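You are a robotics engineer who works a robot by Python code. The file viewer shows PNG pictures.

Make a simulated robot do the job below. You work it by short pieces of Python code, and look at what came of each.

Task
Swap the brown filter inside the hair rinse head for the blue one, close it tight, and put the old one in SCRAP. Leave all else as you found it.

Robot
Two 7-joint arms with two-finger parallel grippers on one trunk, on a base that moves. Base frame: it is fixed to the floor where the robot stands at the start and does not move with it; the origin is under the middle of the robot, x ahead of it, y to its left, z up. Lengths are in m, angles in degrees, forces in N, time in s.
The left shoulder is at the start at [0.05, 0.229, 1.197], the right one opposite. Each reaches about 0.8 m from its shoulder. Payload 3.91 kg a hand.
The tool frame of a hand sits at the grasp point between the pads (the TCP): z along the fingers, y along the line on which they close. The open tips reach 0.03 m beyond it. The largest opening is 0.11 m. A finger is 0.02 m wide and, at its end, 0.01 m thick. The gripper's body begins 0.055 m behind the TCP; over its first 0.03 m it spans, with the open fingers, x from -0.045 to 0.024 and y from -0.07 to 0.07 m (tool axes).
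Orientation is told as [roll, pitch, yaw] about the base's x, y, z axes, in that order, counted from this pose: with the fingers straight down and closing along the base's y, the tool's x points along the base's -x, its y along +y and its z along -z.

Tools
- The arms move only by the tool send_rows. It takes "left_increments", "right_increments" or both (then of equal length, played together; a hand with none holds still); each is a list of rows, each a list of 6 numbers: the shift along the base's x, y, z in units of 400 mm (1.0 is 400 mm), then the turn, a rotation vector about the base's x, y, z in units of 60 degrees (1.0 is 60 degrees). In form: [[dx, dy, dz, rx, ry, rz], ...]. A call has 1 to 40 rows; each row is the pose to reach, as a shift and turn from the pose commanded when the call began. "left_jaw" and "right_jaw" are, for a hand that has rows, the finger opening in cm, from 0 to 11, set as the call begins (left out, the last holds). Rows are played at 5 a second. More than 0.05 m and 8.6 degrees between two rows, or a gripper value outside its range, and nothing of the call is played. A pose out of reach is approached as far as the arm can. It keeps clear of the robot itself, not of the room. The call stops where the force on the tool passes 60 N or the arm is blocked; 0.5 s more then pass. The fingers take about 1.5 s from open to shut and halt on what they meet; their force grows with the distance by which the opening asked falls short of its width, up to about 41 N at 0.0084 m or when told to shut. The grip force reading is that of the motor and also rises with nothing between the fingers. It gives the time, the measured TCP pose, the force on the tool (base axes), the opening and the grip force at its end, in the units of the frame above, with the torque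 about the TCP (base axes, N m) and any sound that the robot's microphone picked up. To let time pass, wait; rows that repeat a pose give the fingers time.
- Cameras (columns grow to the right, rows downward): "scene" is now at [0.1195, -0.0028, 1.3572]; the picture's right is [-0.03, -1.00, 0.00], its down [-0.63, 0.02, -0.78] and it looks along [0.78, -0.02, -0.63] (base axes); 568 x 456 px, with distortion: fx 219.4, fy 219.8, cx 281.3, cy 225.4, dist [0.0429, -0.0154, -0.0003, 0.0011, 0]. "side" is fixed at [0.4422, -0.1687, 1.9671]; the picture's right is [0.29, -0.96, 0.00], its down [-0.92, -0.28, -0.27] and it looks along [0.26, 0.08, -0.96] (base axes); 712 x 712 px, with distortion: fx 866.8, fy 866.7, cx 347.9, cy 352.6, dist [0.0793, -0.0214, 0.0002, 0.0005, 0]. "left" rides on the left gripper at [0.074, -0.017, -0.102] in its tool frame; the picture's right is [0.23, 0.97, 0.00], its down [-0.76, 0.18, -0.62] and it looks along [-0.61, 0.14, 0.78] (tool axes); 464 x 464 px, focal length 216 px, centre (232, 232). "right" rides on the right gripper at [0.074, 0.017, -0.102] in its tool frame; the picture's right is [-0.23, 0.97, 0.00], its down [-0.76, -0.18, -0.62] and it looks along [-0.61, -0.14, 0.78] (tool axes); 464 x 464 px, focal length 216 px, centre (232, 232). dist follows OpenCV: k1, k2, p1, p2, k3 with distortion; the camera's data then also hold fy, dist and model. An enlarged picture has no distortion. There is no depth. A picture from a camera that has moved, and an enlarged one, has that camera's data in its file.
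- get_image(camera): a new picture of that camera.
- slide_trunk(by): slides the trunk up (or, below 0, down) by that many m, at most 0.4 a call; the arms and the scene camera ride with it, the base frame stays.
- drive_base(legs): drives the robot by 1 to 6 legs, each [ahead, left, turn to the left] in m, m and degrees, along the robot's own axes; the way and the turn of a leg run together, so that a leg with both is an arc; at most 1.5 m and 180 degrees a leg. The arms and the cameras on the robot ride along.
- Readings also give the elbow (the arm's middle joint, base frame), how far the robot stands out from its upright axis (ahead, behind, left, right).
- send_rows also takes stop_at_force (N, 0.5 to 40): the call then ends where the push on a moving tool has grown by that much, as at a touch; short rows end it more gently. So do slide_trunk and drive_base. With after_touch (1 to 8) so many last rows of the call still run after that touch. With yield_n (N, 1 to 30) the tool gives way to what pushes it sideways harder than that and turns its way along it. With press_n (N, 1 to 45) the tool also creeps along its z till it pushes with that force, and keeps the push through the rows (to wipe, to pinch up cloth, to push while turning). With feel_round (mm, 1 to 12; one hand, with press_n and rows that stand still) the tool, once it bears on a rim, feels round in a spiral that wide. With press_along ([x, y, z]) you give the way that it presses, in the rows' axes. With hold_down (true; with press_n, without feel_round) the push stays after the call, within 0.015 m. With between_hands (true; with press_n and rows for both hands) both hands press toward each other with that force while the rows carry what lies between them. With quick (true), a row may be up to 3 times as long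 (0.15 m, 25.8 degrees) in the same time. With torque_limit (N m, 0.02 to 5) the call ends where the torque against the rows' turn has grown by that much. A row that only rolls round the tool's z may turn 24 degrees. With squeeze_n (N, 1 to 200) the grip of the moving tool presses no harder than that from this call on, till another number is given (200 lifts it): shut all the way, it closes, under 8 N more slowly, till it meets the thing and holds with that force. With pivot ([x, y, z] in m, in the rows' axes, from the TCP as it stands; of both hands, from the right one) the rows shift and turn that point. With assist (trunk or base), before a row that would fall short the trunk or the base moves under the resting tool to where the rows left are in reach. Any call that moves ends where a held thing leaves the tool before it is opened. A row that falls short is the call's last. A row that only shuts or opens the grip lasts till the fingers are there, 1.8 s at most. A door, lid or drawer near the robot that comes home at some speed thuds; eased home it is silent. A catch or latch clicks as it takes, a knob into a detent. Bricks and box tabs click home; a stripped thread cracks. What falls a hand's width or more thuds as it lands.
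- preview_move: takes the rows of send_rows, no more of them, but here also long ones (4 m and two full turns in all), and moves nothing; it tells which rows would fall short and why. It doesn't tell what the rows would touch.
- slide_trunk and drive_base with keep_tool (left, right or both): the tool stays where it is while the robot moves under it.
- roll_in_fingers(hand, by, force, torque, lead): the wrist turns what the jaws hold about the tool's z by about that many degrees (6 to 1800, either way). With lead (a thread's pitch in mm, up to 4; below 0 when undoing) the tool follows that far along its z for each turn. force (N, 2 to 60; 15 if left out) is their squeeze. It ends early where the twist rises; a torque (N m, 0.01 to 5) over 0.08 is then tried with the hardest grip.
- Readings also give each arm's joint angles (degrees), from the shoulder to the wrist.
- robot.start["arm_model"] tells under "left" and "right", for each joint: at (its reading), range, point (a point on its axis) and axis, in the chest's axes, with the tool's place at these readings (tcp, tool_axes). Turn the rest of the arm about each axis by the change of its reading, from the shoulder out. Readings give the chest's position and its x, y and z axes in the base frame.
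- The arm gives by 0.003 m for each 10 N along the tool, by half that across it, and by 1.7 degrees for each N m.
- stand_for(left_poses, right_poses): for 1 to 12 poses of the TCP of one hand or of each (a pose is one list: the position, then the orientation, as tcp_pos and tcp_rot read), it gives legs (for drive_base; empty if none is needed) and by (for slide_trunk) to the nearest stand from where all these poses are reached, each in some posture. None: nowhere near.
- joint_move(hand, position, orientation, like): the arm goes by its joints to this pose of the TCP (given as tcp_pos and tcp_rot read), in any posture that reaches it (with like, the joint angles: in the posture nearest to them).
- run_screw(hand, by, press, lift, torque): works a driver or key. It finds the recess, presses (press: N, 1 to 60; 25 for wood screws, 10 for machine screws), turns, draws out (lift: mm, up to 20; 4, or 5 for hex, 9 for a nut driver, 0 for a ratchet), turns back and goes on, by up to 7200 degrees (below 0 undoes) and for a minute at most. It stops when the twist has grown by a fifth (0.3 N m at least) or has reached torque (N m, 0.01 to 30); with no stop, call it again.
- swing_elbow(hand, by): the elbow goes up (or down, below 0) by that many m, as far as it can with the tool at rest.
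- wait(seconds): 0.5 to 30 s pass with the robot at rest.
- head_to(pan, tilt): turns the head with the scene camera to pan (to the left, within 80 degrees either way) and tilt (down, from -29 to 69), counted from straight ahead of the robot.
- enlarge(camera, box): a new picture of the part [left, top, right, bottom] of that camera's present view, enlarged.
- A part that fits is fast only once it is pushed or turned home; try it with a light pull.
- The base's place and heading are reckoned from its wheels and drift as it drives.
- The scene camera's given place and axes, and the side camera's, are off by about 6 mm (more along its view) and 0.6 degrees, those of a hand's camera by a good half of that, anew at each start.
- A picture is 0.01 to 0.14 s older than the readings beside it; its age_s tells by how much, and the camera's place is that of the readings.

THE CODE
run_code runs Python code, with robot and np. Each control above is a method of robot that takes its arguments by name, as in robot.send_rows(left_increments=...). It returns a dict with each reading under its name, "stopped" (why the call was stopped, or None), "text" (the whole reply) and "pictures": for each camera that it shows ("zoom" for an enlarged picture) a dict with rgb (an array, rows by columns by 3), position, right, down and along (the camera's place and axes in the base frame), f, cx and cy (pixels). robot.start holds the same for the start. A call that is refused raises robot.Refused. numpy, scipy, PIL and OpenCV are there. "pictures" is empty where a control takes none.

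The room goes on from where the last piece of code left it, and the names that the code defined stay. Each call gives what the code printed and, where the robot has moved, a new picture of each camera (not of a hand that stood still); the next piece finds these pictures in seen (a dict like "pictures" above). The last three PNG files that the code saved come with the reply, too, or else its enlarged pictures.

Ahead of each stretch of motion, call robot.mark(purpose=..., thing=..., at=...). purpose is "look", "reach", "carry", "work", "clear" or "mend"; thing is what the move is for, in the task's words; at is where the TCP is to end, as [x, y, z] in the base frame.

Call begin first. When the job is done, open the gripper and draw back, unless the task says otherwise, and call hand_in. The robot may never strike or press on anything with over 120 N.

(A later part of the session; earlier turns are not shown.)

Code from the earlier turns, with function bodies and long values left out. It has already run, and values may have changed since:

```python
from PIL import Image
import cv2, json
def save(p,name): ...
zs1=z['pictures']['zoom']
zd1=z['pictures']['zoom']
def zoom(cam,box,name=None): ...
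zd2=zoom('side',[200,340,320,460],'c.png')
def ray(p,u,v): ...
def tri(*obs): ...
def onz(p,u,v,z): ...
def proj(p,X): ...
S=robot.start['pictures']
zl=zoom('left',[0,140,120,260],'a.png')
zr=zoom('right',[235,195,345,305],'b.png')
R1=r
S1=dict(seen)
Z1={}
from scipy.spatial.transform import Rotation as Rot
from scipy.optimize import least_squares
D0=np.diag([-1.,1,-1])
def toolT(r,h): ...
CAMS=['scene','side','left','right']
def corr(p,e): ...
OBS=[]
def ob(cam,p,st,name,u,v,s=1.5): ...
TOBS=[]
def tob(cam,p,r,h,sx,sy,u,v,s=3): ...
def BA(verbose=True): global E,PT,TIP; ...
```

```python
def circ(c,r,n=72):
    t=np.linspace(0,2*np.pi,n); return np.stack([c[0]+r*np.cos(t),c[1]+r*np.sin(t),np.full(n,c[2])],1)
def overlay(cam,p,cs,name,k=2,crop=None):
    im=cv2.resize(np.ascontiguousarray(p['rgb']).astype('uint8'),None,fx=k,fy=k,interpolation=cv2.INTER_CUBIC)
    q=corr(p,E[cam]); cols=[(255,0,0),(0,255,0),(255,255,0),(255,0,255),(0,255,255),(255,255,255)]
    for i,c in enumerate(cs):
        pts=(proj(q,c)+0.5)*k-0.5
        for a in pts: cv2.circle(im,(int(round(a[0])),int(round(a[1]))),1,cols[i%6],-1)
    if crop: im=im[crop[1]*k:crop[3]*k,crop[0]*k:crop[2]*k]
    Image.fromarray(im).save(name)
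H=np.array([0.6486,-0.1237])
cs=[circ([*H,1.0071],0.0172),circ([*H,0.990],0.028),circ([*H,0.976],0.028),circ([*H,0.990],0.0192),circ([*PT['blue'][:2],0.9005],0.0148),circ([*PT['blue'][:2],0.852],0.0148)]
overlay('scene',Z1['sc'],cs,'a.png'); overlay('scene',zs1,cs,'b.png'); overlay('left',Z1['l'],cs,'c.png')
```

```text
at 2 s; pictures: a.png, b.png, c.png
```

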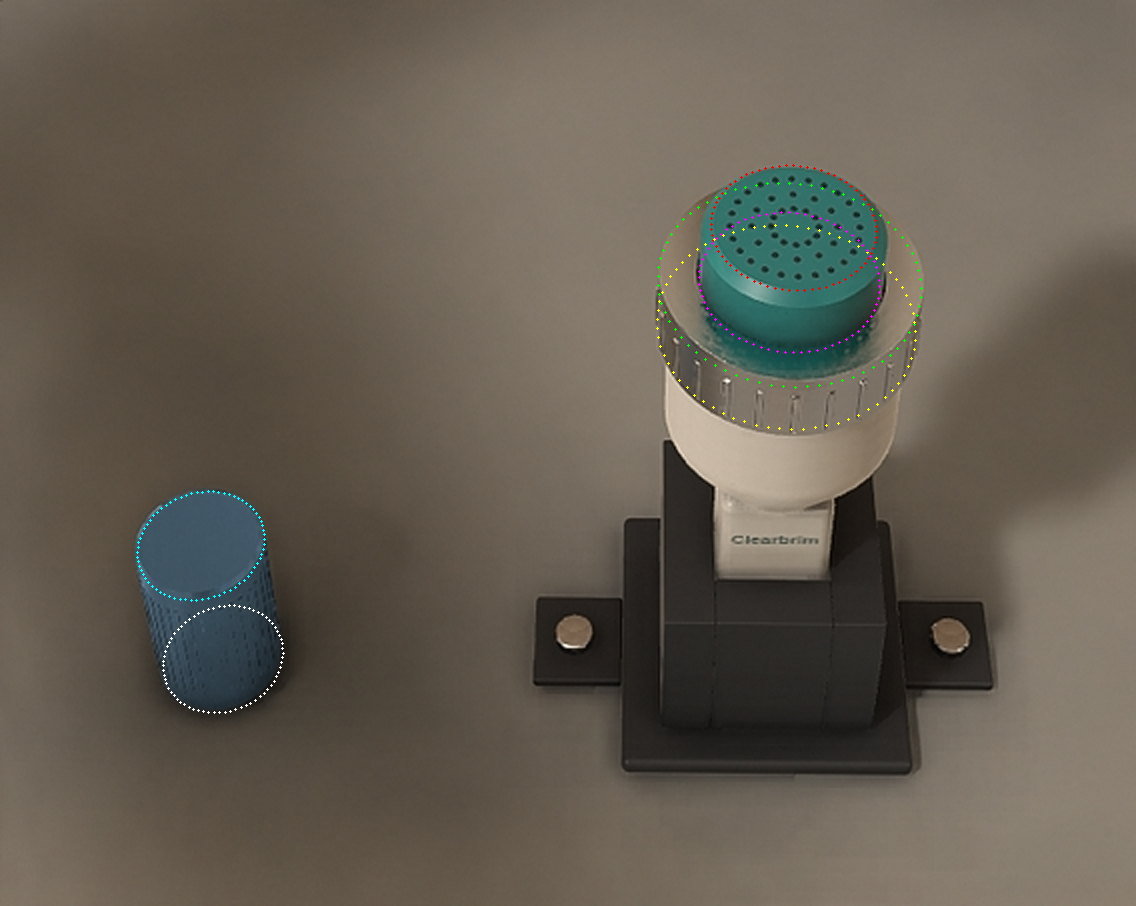

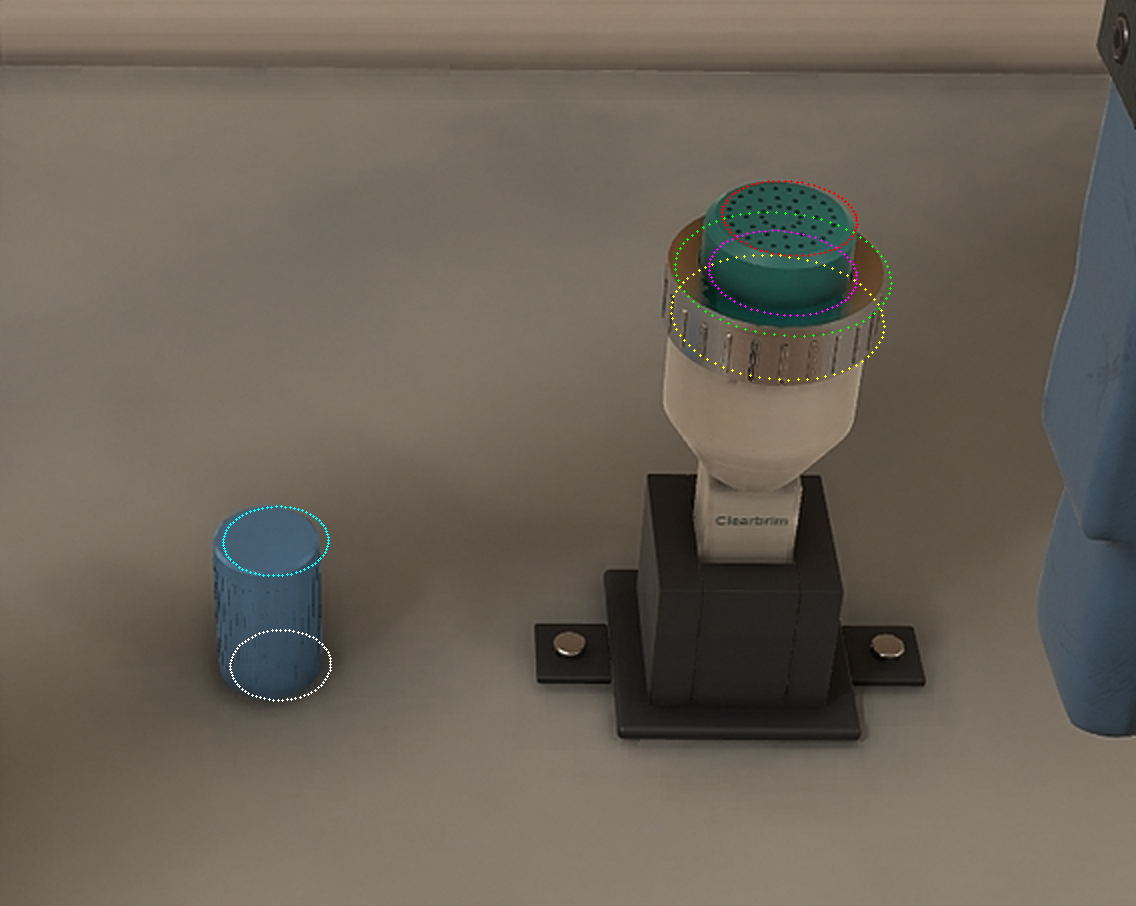

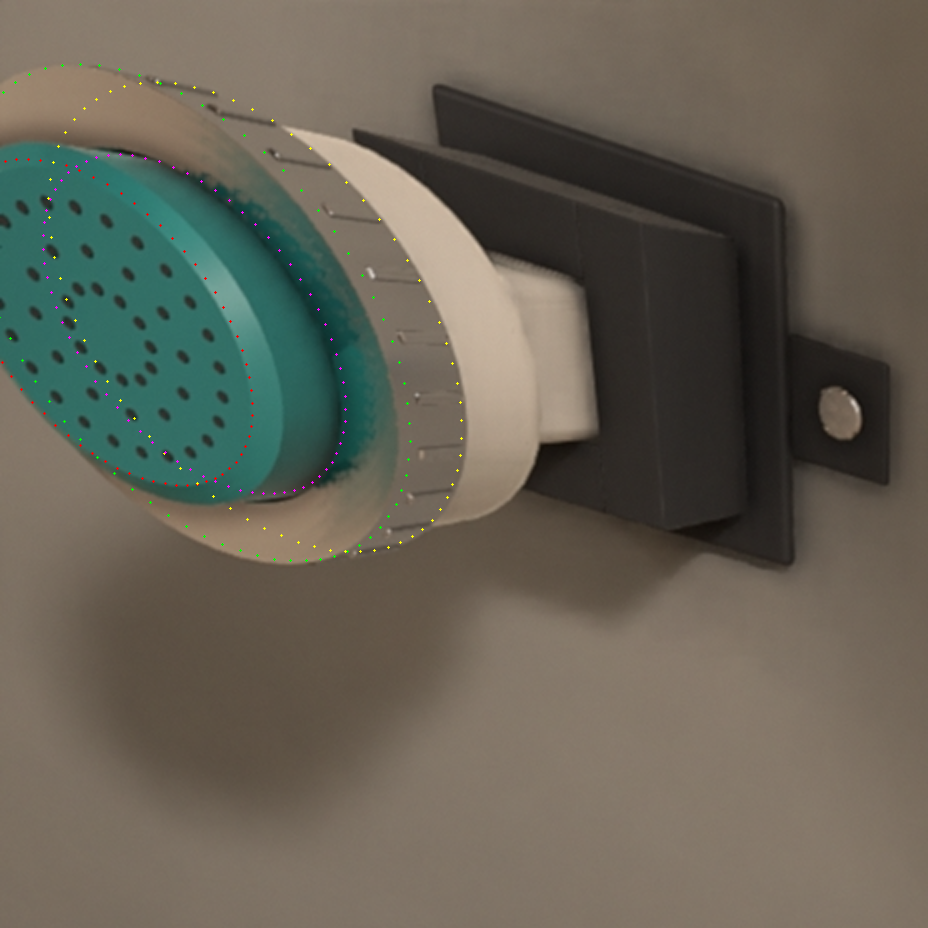

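```python
LAST=R1
def Rm(rpy): return Rot.from_euler('xyz',rpy,degrees=True)
def path(h,wps,rpy=None,v=0.2,rad=0.03,n=None,start=None,wmax=35):
    """smooth rows through waypoints (corners rounded), eased at both ends"""
    p0=np.array(LAST[h+'_tcp_pos'] if start is None else start,float)
    P=[p0]+[np.array(w,float) for w in wps]
    pts=[P[0]]
    for i in range(1,len(P)-1):
        a,b,c=P[i-1],P[i],P[i+1]
        ri=rad[i-1] if np.ndim(rad) else rad
        la,lc=np.linalg.norm(a-b),np.linalg.norm(c-b)
        A=b+(a-b)/la*min(ri,la*(0.9 if i==1 else 0.5)); Cc=b+(c-b)/lc*min(ri,lc*(0.9 if i==len(P)-2 else 0.5))
        pts+=[(1-t)**2*A+2*t*(1-t)*b+t*t*Cc for t in np.linspace(0,1,12)]
    pts.append(P[-1]); pts=np.array(pts)
    s=np.concatenate([[0],np.cumsum(np.linalg.norm(np.diff(pts,axis=0),axis=1))]); L=s[-1]
    rv=np.zeros(3) if rpy is None else np.degrees((Rm(rpy)*Rm(LAST[h+'_tcp_rot']).inv()).as_rotvec())
    if n is None: n=int(max(2,np.ceil(1.5*L/v*5),np.ceil(1.5*np.linalg.norm(rv)/wmax*5)))
    rows=[]
    for k in range(1,n+1):
        t=k/n; e=3*t*t-2*t**3
        p=np.array([np.interp(e*L,s,pts[:,j]) for j in range(3)])
        rows.append([*((p-p0)/0.4),*(rv*e/60)])
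    return [[float(x) for x in r_] for r_ in rows]
def show(r,hs=('left','right')):
    print('t',r['clock'],'stopped:',r['stopped'])
    for h in hs: print(h,r[h+'_tcp_pos'],r[h+'_tcp_rot'],'F',r[h+'_force'],'M',r[h+'_moment'],'gap',r[h+'_finger_gap'],r[h+'_gripper_force'],r[h+'_joint angles'])
    known=('clock','left_','right_','trunk travel','robot x','stands out','chest','head pan')
    for l in r['text'].split('\n'):
        if not l.startswith(known) or 'mean' in l: print('>>',l)
def send(**k):
    global LAST
    LAST=robot.send_rows(**k); show(LAST,[h for h in('left','right') if h+'_increments' in k]); return LAST
rr=path('right',[[H[0],H[1],1.10],[H[0],H[1],1.05]],[0,0,0],rad=0.045)
ll=path('left',[[0.61,0.09,1.13]],[0,0,0],n=len(rr))
print(len(rr),robot.preview_move(left_increments=ll,right_increments=rr)['text'])
```

```text
9 every row is in reach
at 2 s; pictures: scene, side
```

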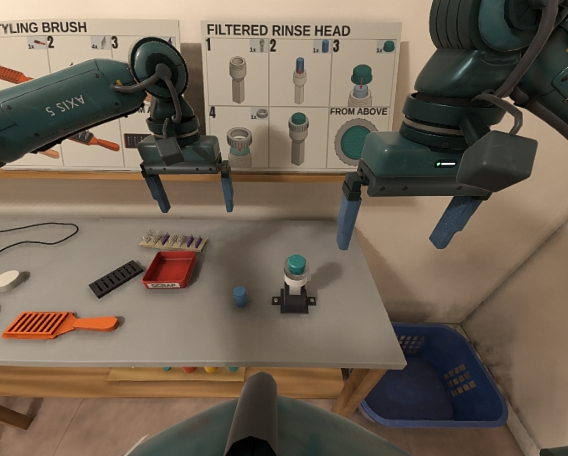

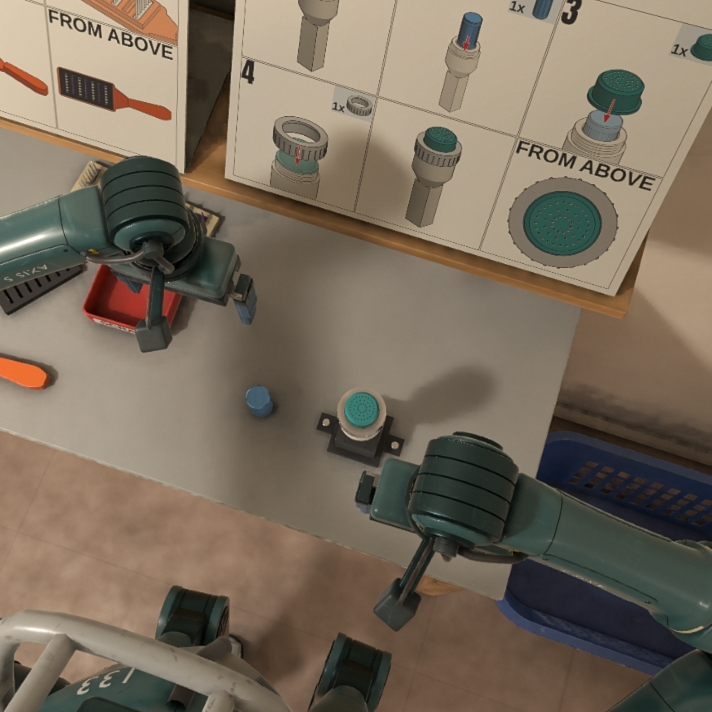

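```python
robot.mark(purpose='reach',thing='ring of the hair rinse head',at=[H[0],H[1],1.003])
R2=send(left_increments=ll,right_increments=rr,left_jaw=6.0,right_jaw=7.4)
Z2={}
Z2['r']=zoom('right',[140,110,340,300]); Z2['sc']=zoom('scene',[240,205,360,325]); Z2['l']=zoom('left',[0,70,160,210])
cs=[circ([*H,1.0071],0.0172),circ([*H,0.992],0.028),circ([*H,0.975],0.028),circ([*H,1.0071],0.0002)]
overlay('right',Z2['r'],cs,'a.png');overlay('scene',Z2['sc'],cs,'b.png');overlay('left',Z2['l'],cs,'c.png')
```

```text
t 4.3 stopped: None
left [0.61, 0.0881, 1.1306] [0.1, -0.1, 0.1] F [-0.5, 0.0, -0.5] M [0.0, -0.02, 0.0] gap 0.06 0.1 [103.5, 43.9, -82.7, 112.4, -74.4, 101.5, -109.2]
right [0.649, -0.1237, 1.0497] [0.1, 0.1, 0.0] F [0.7, 0.0, 0.6] M [0.01, -0.03, 0.02] gap 0.0737 0.0 [96.4, 24.2, -90.2, 99.4, -83.8, 91.4, -104.7]
>> left joints allow a turn about the tool's z of: [60.0, -290.0]
>> right joints allow a turn about the tool's z of: [280.0, -60.0]
at 4 s; pictures: scene, right, left, side, a.png, b.png, c.png
```

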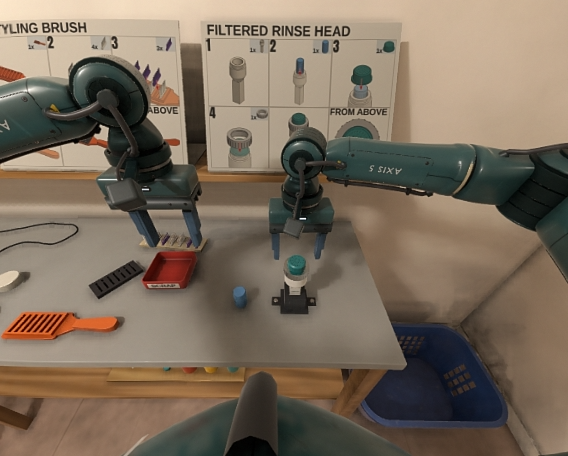

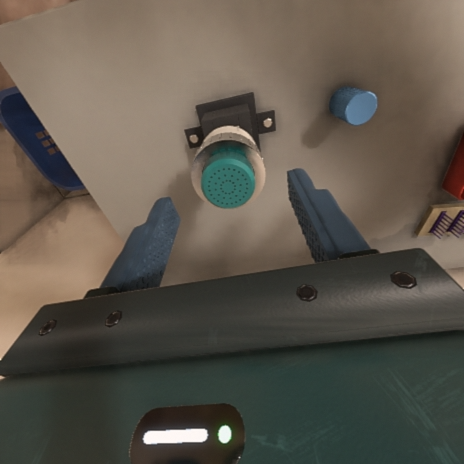

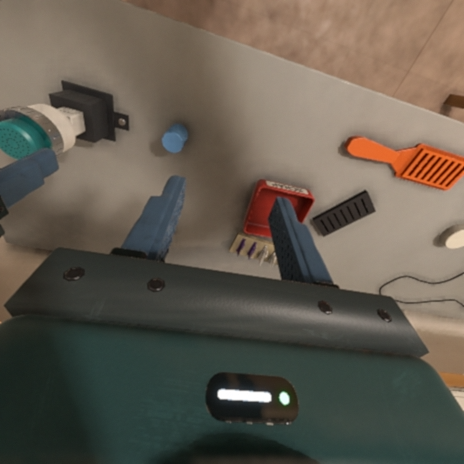

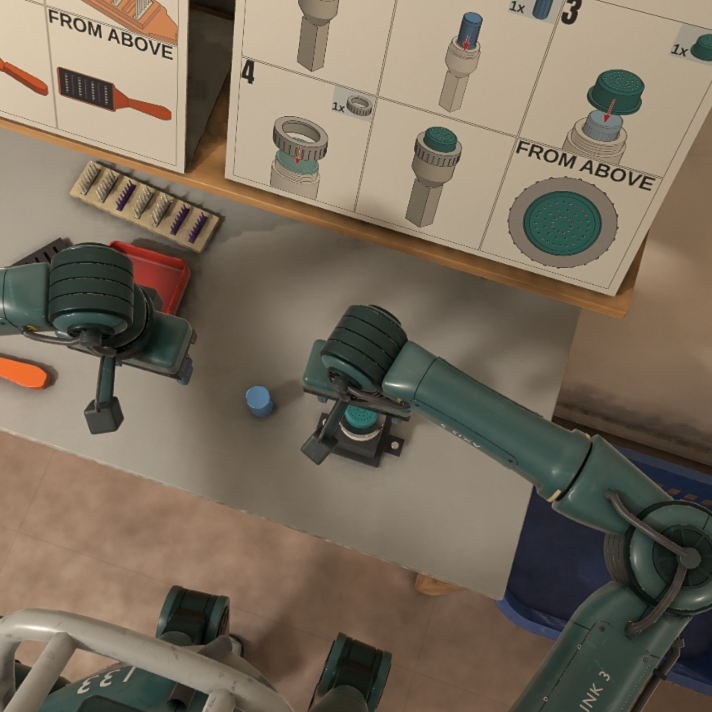

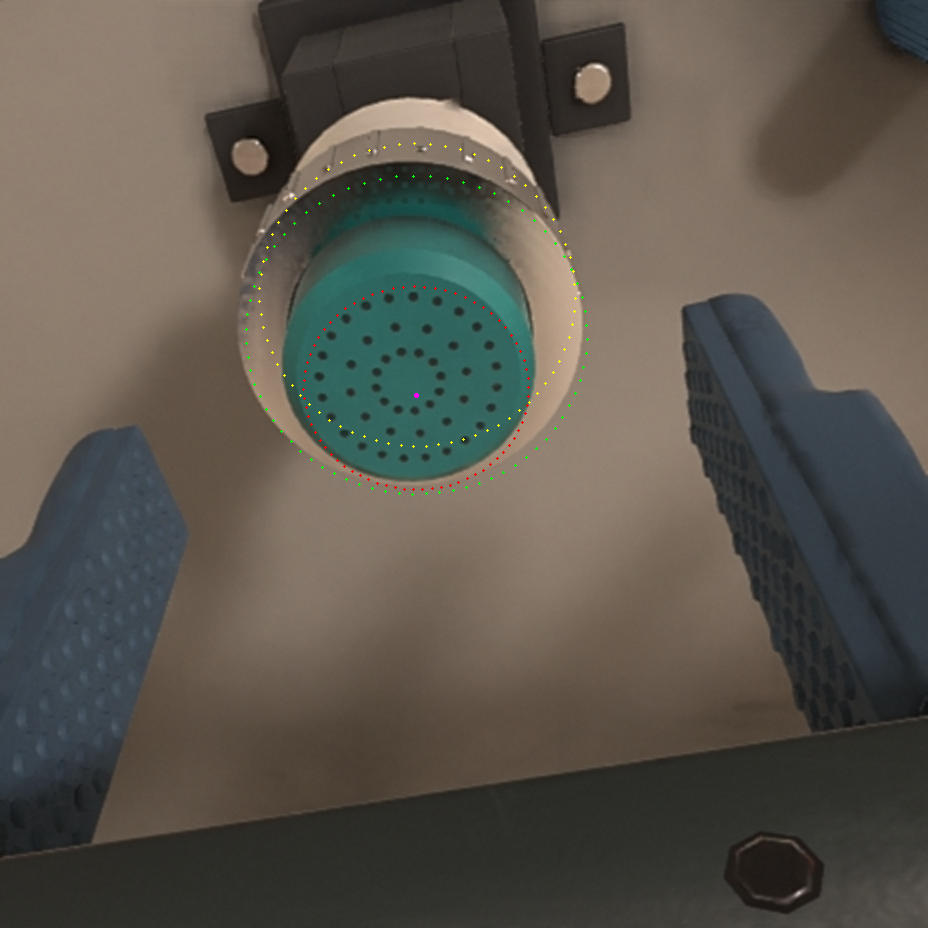

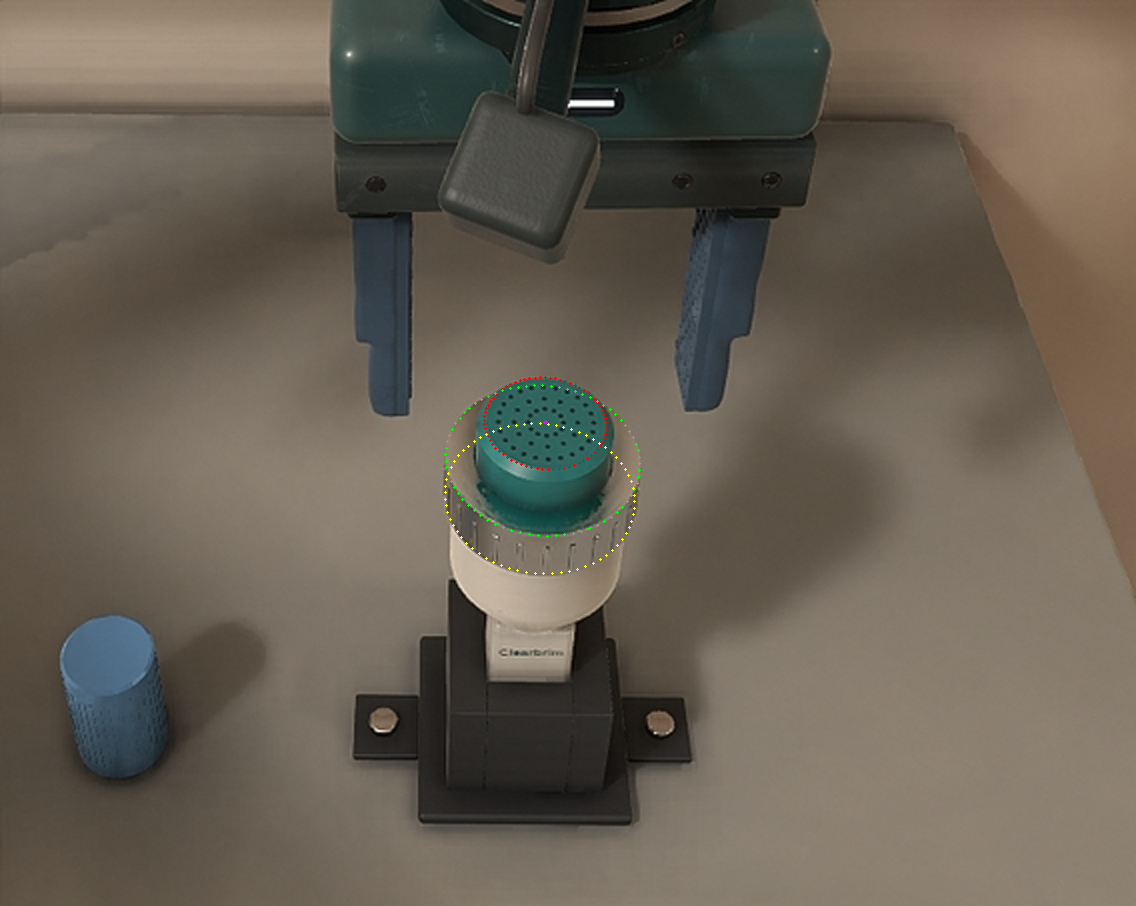

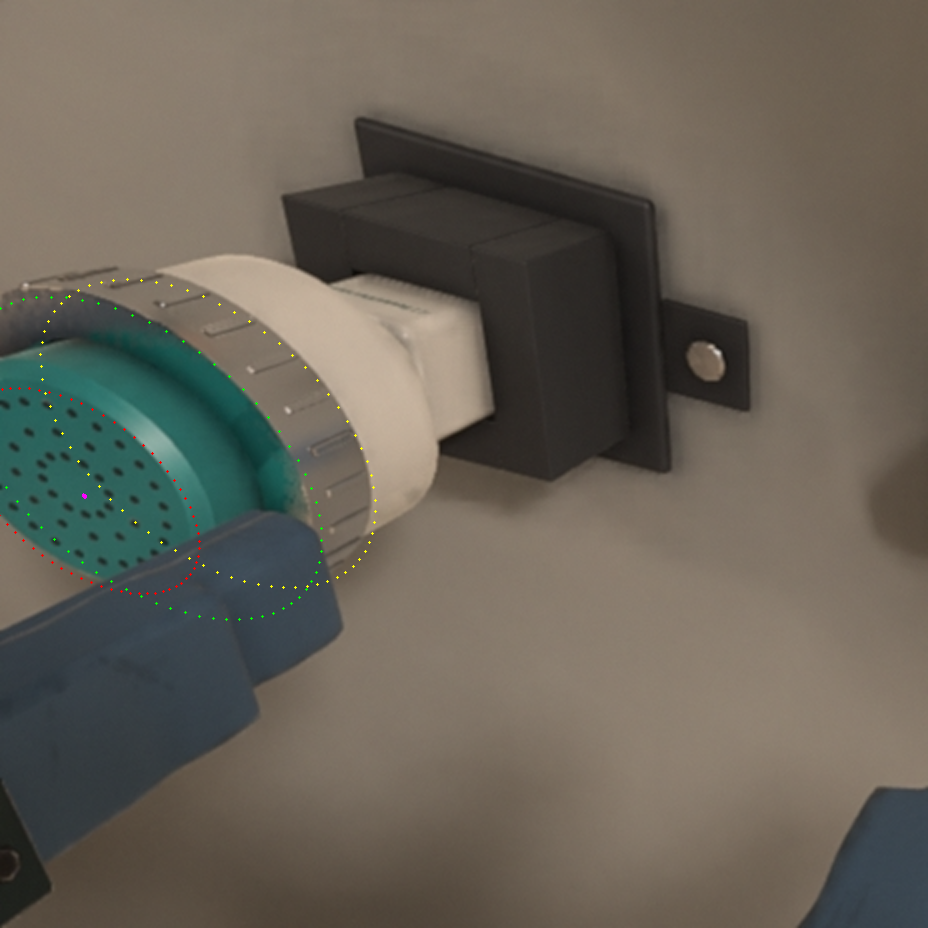

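```python
z=zoom('right',[140,110,340,300]); print({k:v for k,v in z.items() if k!='rgb'}); print({k:v for k,v in Z2['r'].items() if k!='rgb'})
print(cv2.phaseCorrelate(z['rgb'][:260,80:330,1].astype(float),Z2['r']['rgb'][:260,80:330,1].astype(float)))
print(Z2['sc']['position'],Z1['sc']['position'],R2['chest position'],R2['chest axes'],R2['robot x, y, heading'])
h=lambda u,v:((u+0.5)/2-0.5,(v+0.5)/2-0.5)
ob('right',Z2['r'],1,'cap',*h(408,381.5));ob('right',Z2['r'],1,'sL',*h(593,83));ob('right',Z2['r'],1,'sR',*h(249,157))
ob('left',Z2['l'],1,'cap',*h(75,485),2);ob('left',Z2['l'],1,'sL',*h(705,361),2);ob('left',Z2['l'],1,'pFL',*h(651,203),2);ob('left',Z2['l'],1,'pFR',*h(355,120),2)
tob('right',Z2['r'],R2,'right',1,-1,*h(136,425),1.5);tob('right',Z2['r'],R2,'right',-1,-1,*h(189,535),1.5);tob('right',Z2['r'],R2,'right',1,1,*h(682,308),1.5)
tob('scene',Z2['sc'],R2,'right',1,1,*h(409,415),1.5);tob('scene',Z2['sc'],R2,'right',1,-1,*h(686,411),1.5)
BA()
print(onz(corr(Z2['r'],E['right']),*h(408,381.5),PT['cap'][2]))
```

```text
{'position': array([ 0.5752, -0.1066,  1.1533]), 'right': array([2.271e-01, 9.738e-01, 6.000e-04]), 'down': array([ 0.7621, -0.1781,  0.6225]), 'along': array([ 0.6063, -0.1409, -0.7826]), 'f': 502.2, 'cx': 213.4, 'cy': 294.6, 'age_s': 0.113}
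{'position': array([ 0.5752, -0.1066,  1.1533]), 'right': array([2.271e-01, 9.738e-01, 6.000e-04]), 'down': array([ 0.7621, -0.1781,  0.6225]), 'along': array([ 0.6063, -0.1409, -0.7826]), 'f': 502.2, 'cx': 213.4, 'cy': 294.6, 'age_s': 0.113}
((0.0017243277789020794, 0.01180456807844621), 0.9859383729052208)
[ 0.3338 -0.0738  1.3578] [ 0.3337 -0.0738  1.3571] [0.2136, -0.0705, 1.1972] [[1.0, 0.0007, 0.0], [-0.0007, 1.0, 0.0001], [0.0, -0.0001, 1.0]] [0.2152, -0.0693, -0.2]
scene [ 2.7 -4.3 -6.9] [-0.46  0.51 -0.42] +- [1.3 1.5 1.4]
side [0.7 0.3 1.6] [ 0.11 -0.01  0.21] +- [2.8 2.7 3.7]
left [ 0.5  1.5 -0.1] [0.3  0.21 0.37] +- [0.5 1.  1.4]
right [ 2.2 -2.2  6.8] [-0.11 -0.15 -0.16] +- [0.4 0.9 1.4]
odo [-0.2  1.9 -0.1] [0.  0.  0.1] tip [-0.2  1.3 -0.4]
blue [0.6464 0.0106 0.9   ] [0.9 0.5 2.2]
cap [ 0.6471 -0.1242  1.0072] [0.8 0.4 1.8]
pFL [ 0.6131 -0.0889  0.8545] [0.9 0.5 2.3]
pFR [ 0.6112 -0.1579  0.8541] [0.9 0.6 2.3]
sL [ 0.648  -0.0774  0.8562] [0.9 0.5 2.3]
sR [ 0.6446 -0.1717  0.8566] [1.  0.6 2.4]
tc [ 0.4998 -0.3493  0.8447] [1.5 2.  4.6]
rms 0.62 [('left', 'cap', [-0.7, -2.3])]
tips [-0.6 -3.2 -0.6 -2.7  0.4 -1.2  0.4 -0.4  0.2 -0.2 -0.2  0.1 -0.2  0.1
 -0.2  0.6  0.1  0.6 -0.2 -0.7 -0.5  0.4  1.6  2.4  0.8  1.8 -1.4  3.6
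  0.5 -0.5  0.6 -0.6]
[ 0.6463 -0.1243  1.0072]
at 4 s; pictures: 039_zoom.png
```

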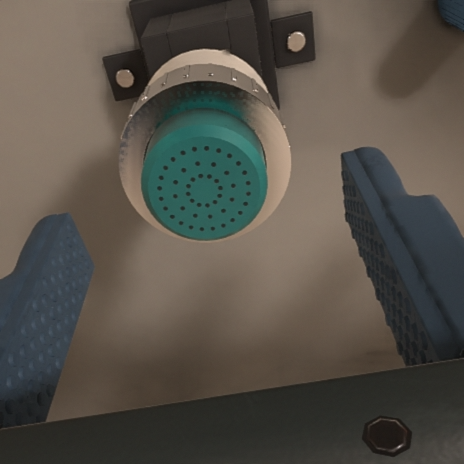

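```python
AM=robot.start['arm_model']
def FK(hd,q):
    m=AM[hd]; p=np.array(m['tcp'],float); R=np.array(m['tool_axes'],float).T
    for i in range(6,-1,-1):
        a=np.array(m['axis'][i]);a=a/np.linalg.norm(a)
        Ri=Rot.from_rotvec(a*np.radians(q[i]-m['at'][i])).as_matrix(); o=np.array(m['point'][i])
        p=o+Ri@(p-o); R=Ri@R
    return p,R
CT={'right':np.array([0.074,0.017,-0.102]),'left':np.array([0.074,-0.017,-0.102])}
S2=dict(seen)
for hd in('right','left'):
    for r_,s_ in((robot.start,S),(R1,S1),(R2,S2)):
        o,R=toolT(r_,hd); p,Rf=FK(hd,r_[hd+'_joint angles'])
        M=np.stack([s_[hd][k] for k in('right','down','along')],1)
        print(hd,'read',o,'cam',(s_[hd]['position']-R@CT[hd]).round(4),'fk',(np.array(r_['chest position'])+np.array(r_['chest axes']).T@p).round(4),(Rot.from_matrix(Rf@D0).as_euler('xyz',degrees=True)).round(2))
        print((R.T@M).T.round(4).tolist())
for k in Z1: print(k,Z1[k]['position'])
print(S2['right']['position'],S2['scene']['position'],S2['scene']['along'],S1['scene']['along'])
print(np.array(rr[-1][:3])*.4,np.array(ll[-1][:3])*.4)
```

```text
right read [ 0.3174 -0.1527  1.1972] cam [ 0.3182 -0.1533  1.1956] fk [ 0.3173 -0.1527  1.1968] [-0.08 -0.    0.05]
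[[-0.2283, 0.9736, 0.002], [-0.7601, -0.1769, -0.6253], [-0.6084, -0.1443, 0.7804]]
right read [ 0.5311 -0.2235  1.1961] cam [ 0.5334 -0.2238  1.197 ] fk [ 0.5317 -0.2244  1.1956] [-0.08 -0.    0.05]
[[-0.2251, 0.9743, 0.0023], [-0.7611, -0.1743, -0.6247], [-0.6083, -0.1424, 0.7809]]
right read [ 0.649  -0.1237  1.0497] cam [ 0.649  -0.1234  1.0511] fk [ 0.6482 -0.1229  1.0492] [ 0.05  0.04 -0.03]
[[-0.2271, 0.9738, 0.0007], [-0.761, -0.177, -0.6241], [-0.6077, -0.1423, 0.7813]]
left read [0.4715 0.1396 1.1455] cam [0.471  0.1391 1.1449] fk [0.4717 0.14   1.1458] [-0.05 -0.07 -0.07]
[[0.2273, 0.9738, -0.0002], [-0.763, 0.1779, -0.6214], [-0.6051, 0.1415, 0.7835]]
left read [0.6864 0.0695 1.144 ] cam [0.6857 0.0694 1.1442] fk [0.686  0.0686 1.144 ] [ 0.03 -0.02 -0.06]
[[0.2281, 0.9736, -0.0005], [-0.7634, 0.1786, -0.6208], [-0.6043, 0.142, 0.784]]
left read [0.61   0.0881 1.1306] cam [0.6075 0.0888 1.1306] fk [0.6085 0.0895 1.1299] [0.05 0.   0.09]
[[0.2264, 0.974, 0.0003], [-0.7627, 0.1775, -0.622], [-0.6058, 0.1406, 0.7831]]
sc [ 0.3337 -0.0738  1.3571]
r [ 0.4596 -0.207   1.2992]
l [0.6115 0.0524 1.2461]
l_blue [0.6115 0.0524 1.2461]
r_f1 [ 0.4596 -0.207   1.2992]
r_f2 [ 0.4596 -0.207   1.2992]
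l_f1 [0.6115 0.0524 1.2461]
l_f2 [0.6115 0.0524 1.2461]
sc_rf [ 0.3337 -0.0738  1.3571]
[ 0.5752 -0.1066  1.1533] [ 0.3338 -0.0738  1.3578] [ 0.7768 -0.0232 -0.6293] [ 0.7764 -0.0232 -0.6298]
[ 0.1175  0.0998 -0.1461] [-0.0764  0.0205 -0.014 ]
at 4 s; pictures: none, as the robot has not moved
```

```python
def orth(M):
    u,_,vt=np.linalg.svd(M); return u@vt
CM={'right':orth(np.array([[-0.2271,0.9739,0],[-0.7618,-0.1776,-0.623],[-0.6067,-0.1415,0.7822]]).T),
    'left':orth(np.array([[0.2271,0.9739,0],[-0.7618,0.1776,-0.623],[-0.6067,0.1415,0.7822]]).T)}
def setpose(p,hd,o,rpy=(0,0,0)):
    R=Rm(rpy).as_matrix()@D0
    p.setdefault('raw',np.array(p['position']))
    p['position']=np.array(o)+R@CT[hd]; p['right'],p['down'],p['along']=(R@CM[hd]).T; p['tcp']=(np.array(o),R)
    return p
EST={'right':[[0.3176,-0.1529,1.1965],[0.5317,-0.2236,1.1962],[0.6490,-0.1236,1.0500]],'left':[[0.4714,0.1396,1.1452],[0.6857,0.0689,1.1443],[0.6090,0.0891,1.1303]]}
def fix(cam,p):
    if cam in EST:
        c=np.array(p.get('raw',p['position']))-D0@CT[cam]
        o=min(EST[cam],key=lambda e:np.linalg.norm(c-e)); setpose(p,cam,o)
for o in OBS: fix(o[0],o[1])
for i,o in enumerate(TOBS):
    fix(o[0],o[1])
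    hd=o[0] if o[0] in EST else 'right'
    e=min(EST[hd],key=lambda e:np.linalg.norm(o[2][0]-e))
    TOBS[i]=(o[0],o[1],(np.array(e),D0),round(o[3],3),*o[4:])
BA()
fix('right',Z2['r']);fix('left',Z2['l'])
print(onz(corr(Z2['r'],E['right']),*h(408,381.5),PT['cap'][2]))
```

```text
scene [ 3.7 -4.  -5.9] [-0.33  0.41 -0.47] +- [1.3 1.4 1.3]
side [1.3 1.  2.8] [ 0.2  -0.    0.22] +- [2.8 2.7 3.6]
left [ 1.  -0.1  0.2] [0.03 0.14 0.24] +- [0.4 0.9 1.4]
right [ 2.4 -0.2  8.3] [-0.16 -0.21  0.  ] +- [0.3 0.9 1.4]
odo [0.2 2.2 0.1] [ 0.   -0.    0.11] tip [-0.3  0.8 -0.7]
blue [0.6477 0.0101 0.9003] [0.8 0.5 2.2]
cap [ 0.6483 -0.1246  1.007 ] [0.7 0.3 1.7]
pFL [ 0.6148 -0.0892  0.8545] [0.8 0.5 2.2]
pFR [ 0.6128 -0.1582  0.854 ] [0.9 0.6 2.2]
sL [ 0.6496 -0.0778  0.8564] [0.8 0.5 2.2]
sR [ 0.6462 -0.172   0.8566] [0.9 0.6 2.3]
tc [ 0.5008 -0.3488  0.8456] [1.5 2.  4.6]
rms 0.44 []
tips [-0.3 -0.1 -0.2 -0.2 -0.2  0.3  0.2  0.4  0.  -0.2 -0.2 -0.4  0.   0.3
  0.1  0.3 -0.1  0.2 -0.2 -0.8 -0.1  0.1  0.8 -0.1  0.2 -0.4 -0.1 -0.3
  0.4  0.   0.  -0.1]
[ 0.6483 -0.1248  1.007 ]
at 4 s; pictures: none, as the robot has not moved
```

```python
H=np.array([0.6483,-0.1246])
CMD={'right':np.array(EST['right'][-1]),'left':np.array(EST['left'][-1])}
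ROT={'right':[0,0,0],'left':[0,0,0]}
def rows_to(hd,wps,rpy=None,**k):
    keep=LAST[hd+'_tcp_rot']; LAST[hd+'_tcp_rot']=ROT[hd]
    rows=path(hd,wps,rpy,start=CMD[hd],**k); LAST[hd+'_tcp_rot']=keep
    return rows
def go(hd,wps,rpy=None,jaw=None,v=0.2,rad=0.03,n=None,wmax=40,**k):
    rows=rows_to(hd,wps,rpy,v=v,rad=rad,n=n,wmax=wmax)
    a={hd+'_increments':rows}
    if jaw is not None: a[hd+'_jaw']=jaw
    r=send(**a,**k)
    if r['stopped'] is None:
        CMD[hd]=np.array(wps[-1],float)
        if rpy is not None: ROT[hd]=list(rpy)
    else:
        CMD[hd]=np.array(r[hd+'_tcp_pos']); ROT[hd]=r[hd+'_tcp_rot']
    return r
def est(hd,r=None,p=None):
    r=r or LAST; o,R=toolT(r,hd); f,Rf=FK(hd,r[hd+'_joint angles'])
    p=p or robot.get_image(camera=hd)['pictures'][hd]
    a=np.array([o,np.array(p.get('raw',p['position']))-R@CT[hd],np.array(r['chest position'])+np.array(r['chest axes']).T@f])
    print(hd,'sources',a.round(4).tolist(),'mean',a.mean(0).round(4),'cmd',CMD[hd].round(4),'chest',r['chest position'])
    return a.mean(0)
robot.mark(purpose='reach',thing='ring of the hair rinse head',at=[*H,1.003])
R3=go('right',[[*H,1.003]],[0,0,-60],jaw=6.8)
Z3={'r':zoom('right',[140,130,340,330]),'sc':zoom('scene',[240,215,360,335])}
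est('right',R3,Z3['r'])
setpose(Z3['r'],'right',CMD['right'],ROT['right'])
cs=[circ([*H,1.007],0.0172),circ([*H,0.992],0.028),circ([*H,0.975],0.028),circ([*H,1.007],0.0002)]
overlay('right',Z3['r'],cs,'a.png');overlay('scene',Z3['sc'],cs,'b.png')
```

```text
t 7.1 stopped: None
right [0.6484, -0.1266, 1.0032] [-0.2, 0.0, -60.1] F [0.5, -0.1, 0.0] M [0.01, 0.03, -0.01] gap 0.0681 0.1 [93.7, 24.4, -95.3, 100.1, -87.1, 85.9, -44.4]
>> right joints allow a turn about the tool's z of: [220.0, -120.0]
right sources [[0.6484, -0.1266, 1.0032], [0.6494, -0.1258, 1.0029], [0.6473, -0.1248, 1.0026]] mean [ 0.6484 -0.1257  1.0029] cmd [ 0.6483 -0.1246  1.003 ] chest [0.2136, -0.0704, 1.1972]
at 7 s; pictures: scene, right, side, a.png, b.png
```

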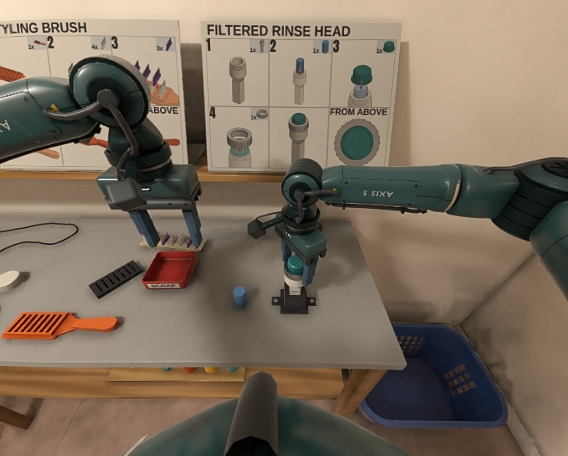

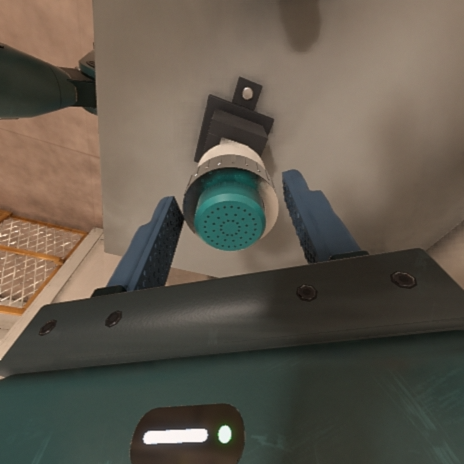

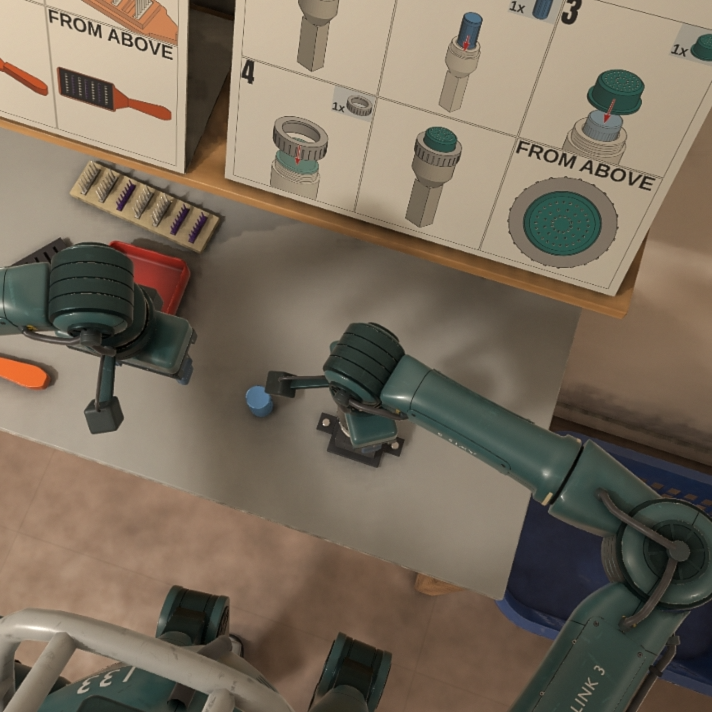

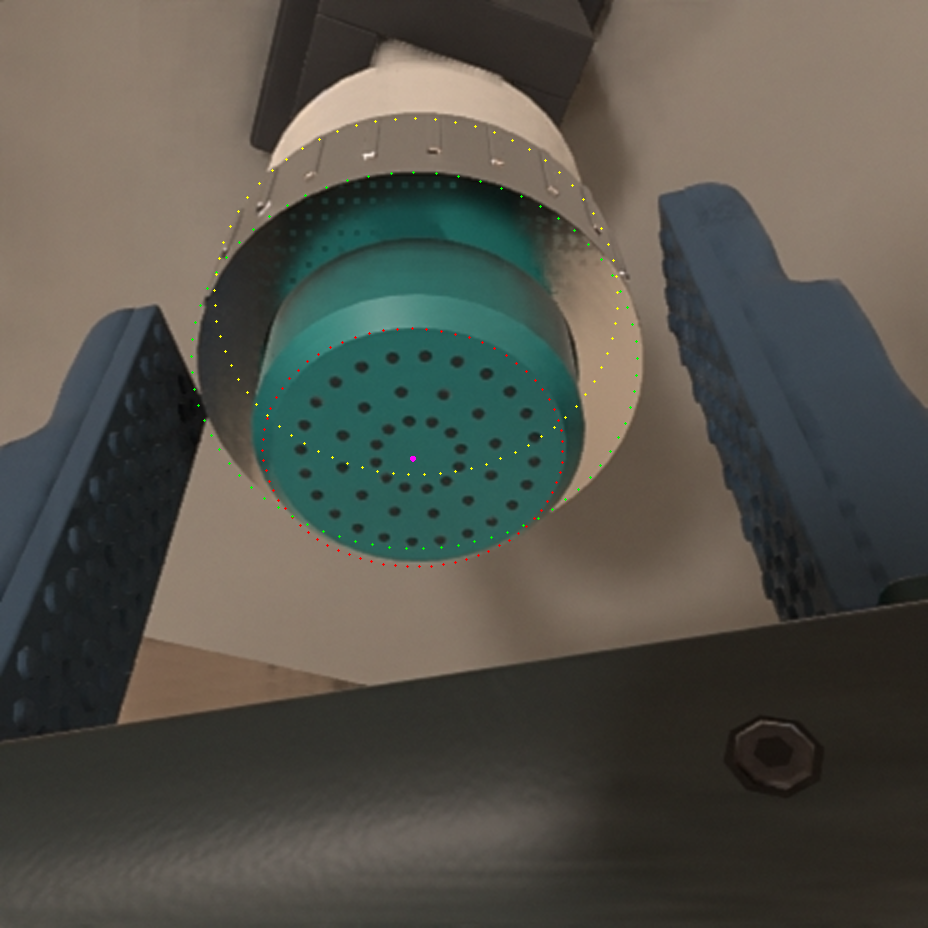

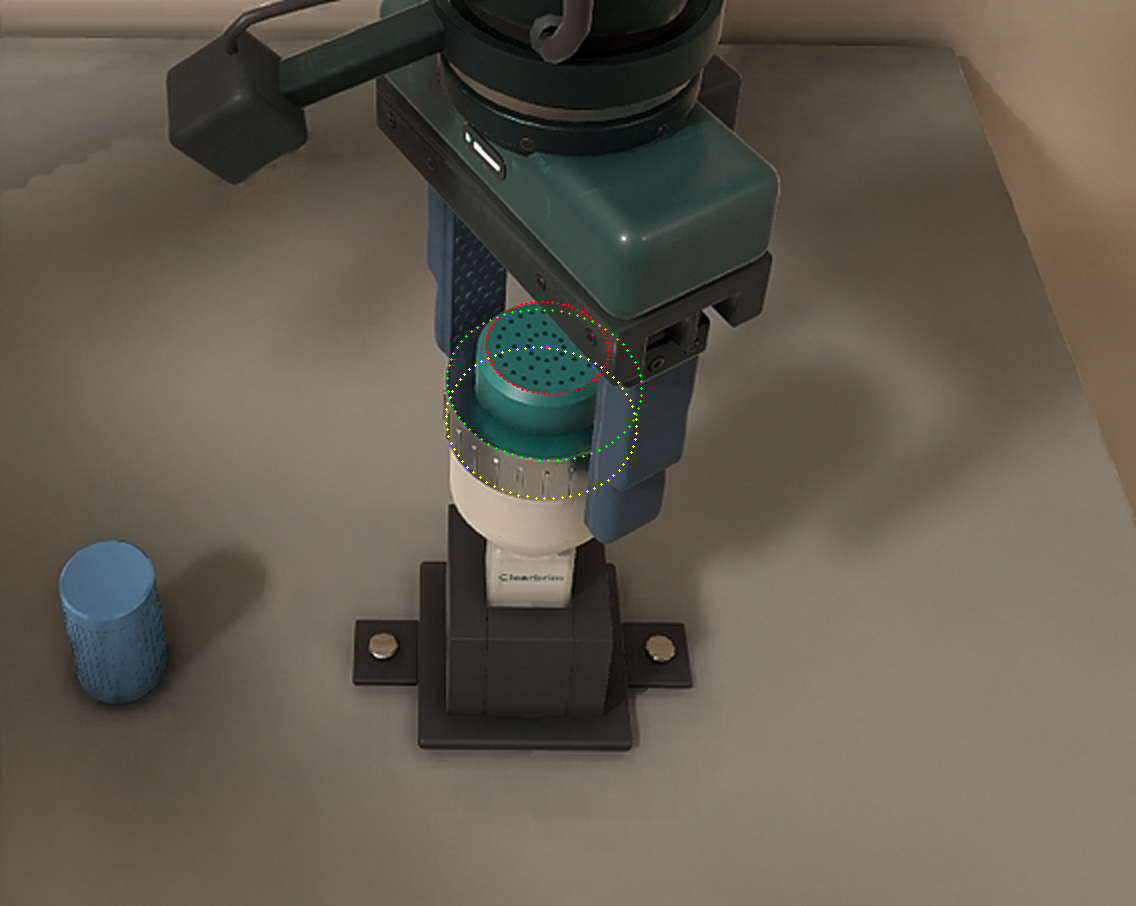

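```python
zoom('scene',[325,55,395,115],'a.png'); zoom('side',[545,60,665,180],'b.png'); zoom('scene',[205,50,325,110],'c.png');
```

```text
at 7 s; pictures: a.png, b.png, c.png
```

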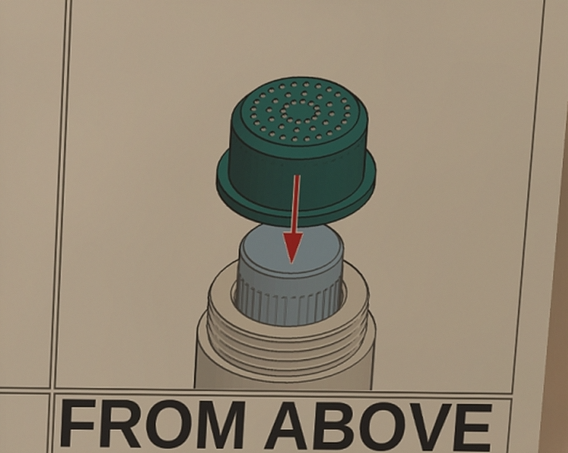

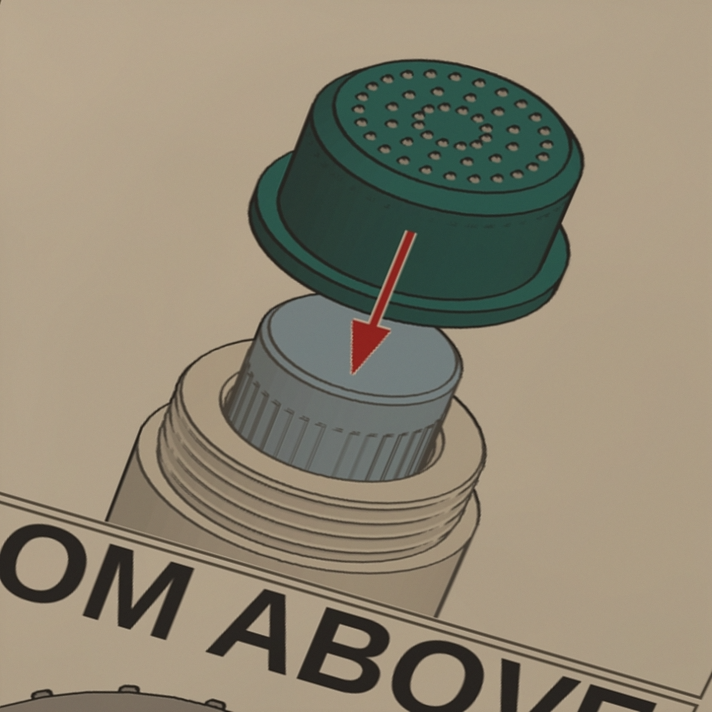

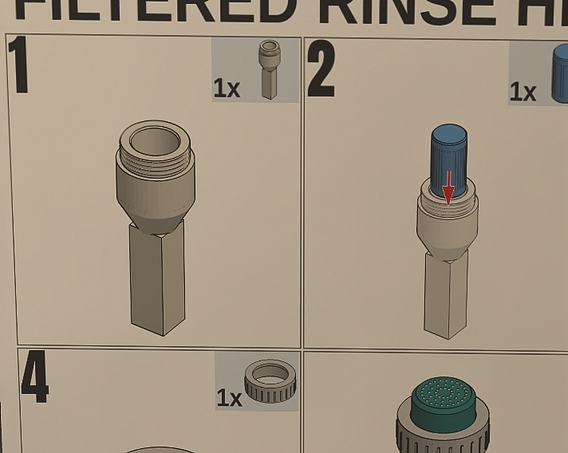

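```python
robot.mark(purpose='work',thing='ring of the hair rinse head',at=[*H,1.01])
R4=LAST=robot.roll_in_fingers(hand='right',by=-1260,force=20,torque=2.0,lead=-3)
show(R4,['right'])
Z4={'r':zoom('right',[140,130,340,330],'a.png'),'sc':zoom('scene',[240,215,360,335],'b.png'),'l':zoom('left',[0,70,160,210],'c.png')}
est('right',R4,Z4['r'])
```

```text
t 46.5 stopped: it has come off its thread and is still held
right [0.6475, -0.1249, 1.0163] [0.2, -0.5, 40.3] F [0.5, 0.3, -0.2] M [-0.01, -0.01, 0.01] gap 0.0545 18.8 [86.7, 24.8, -84.8, 100.8, -92.3, 93.8, -144.5]
>> fingers rolled: -820.0
>> strokes: 6
>> stopped: it has come off its thread and is still held
right sources [[0.6475, -0.1249, 1.0163], [0.6485, -0.1252, 1.0149], [0.6465, -0.1244, 1.0141]] mean [ 0.6475 -0.1248  1.0151] cmd [ 0.6483 -0.1246  1.003 ] chest [0.2136, -0.0705, 1.1972]
at 47 s; pictures: scene, right, side, a.png, b.png, c.png
```

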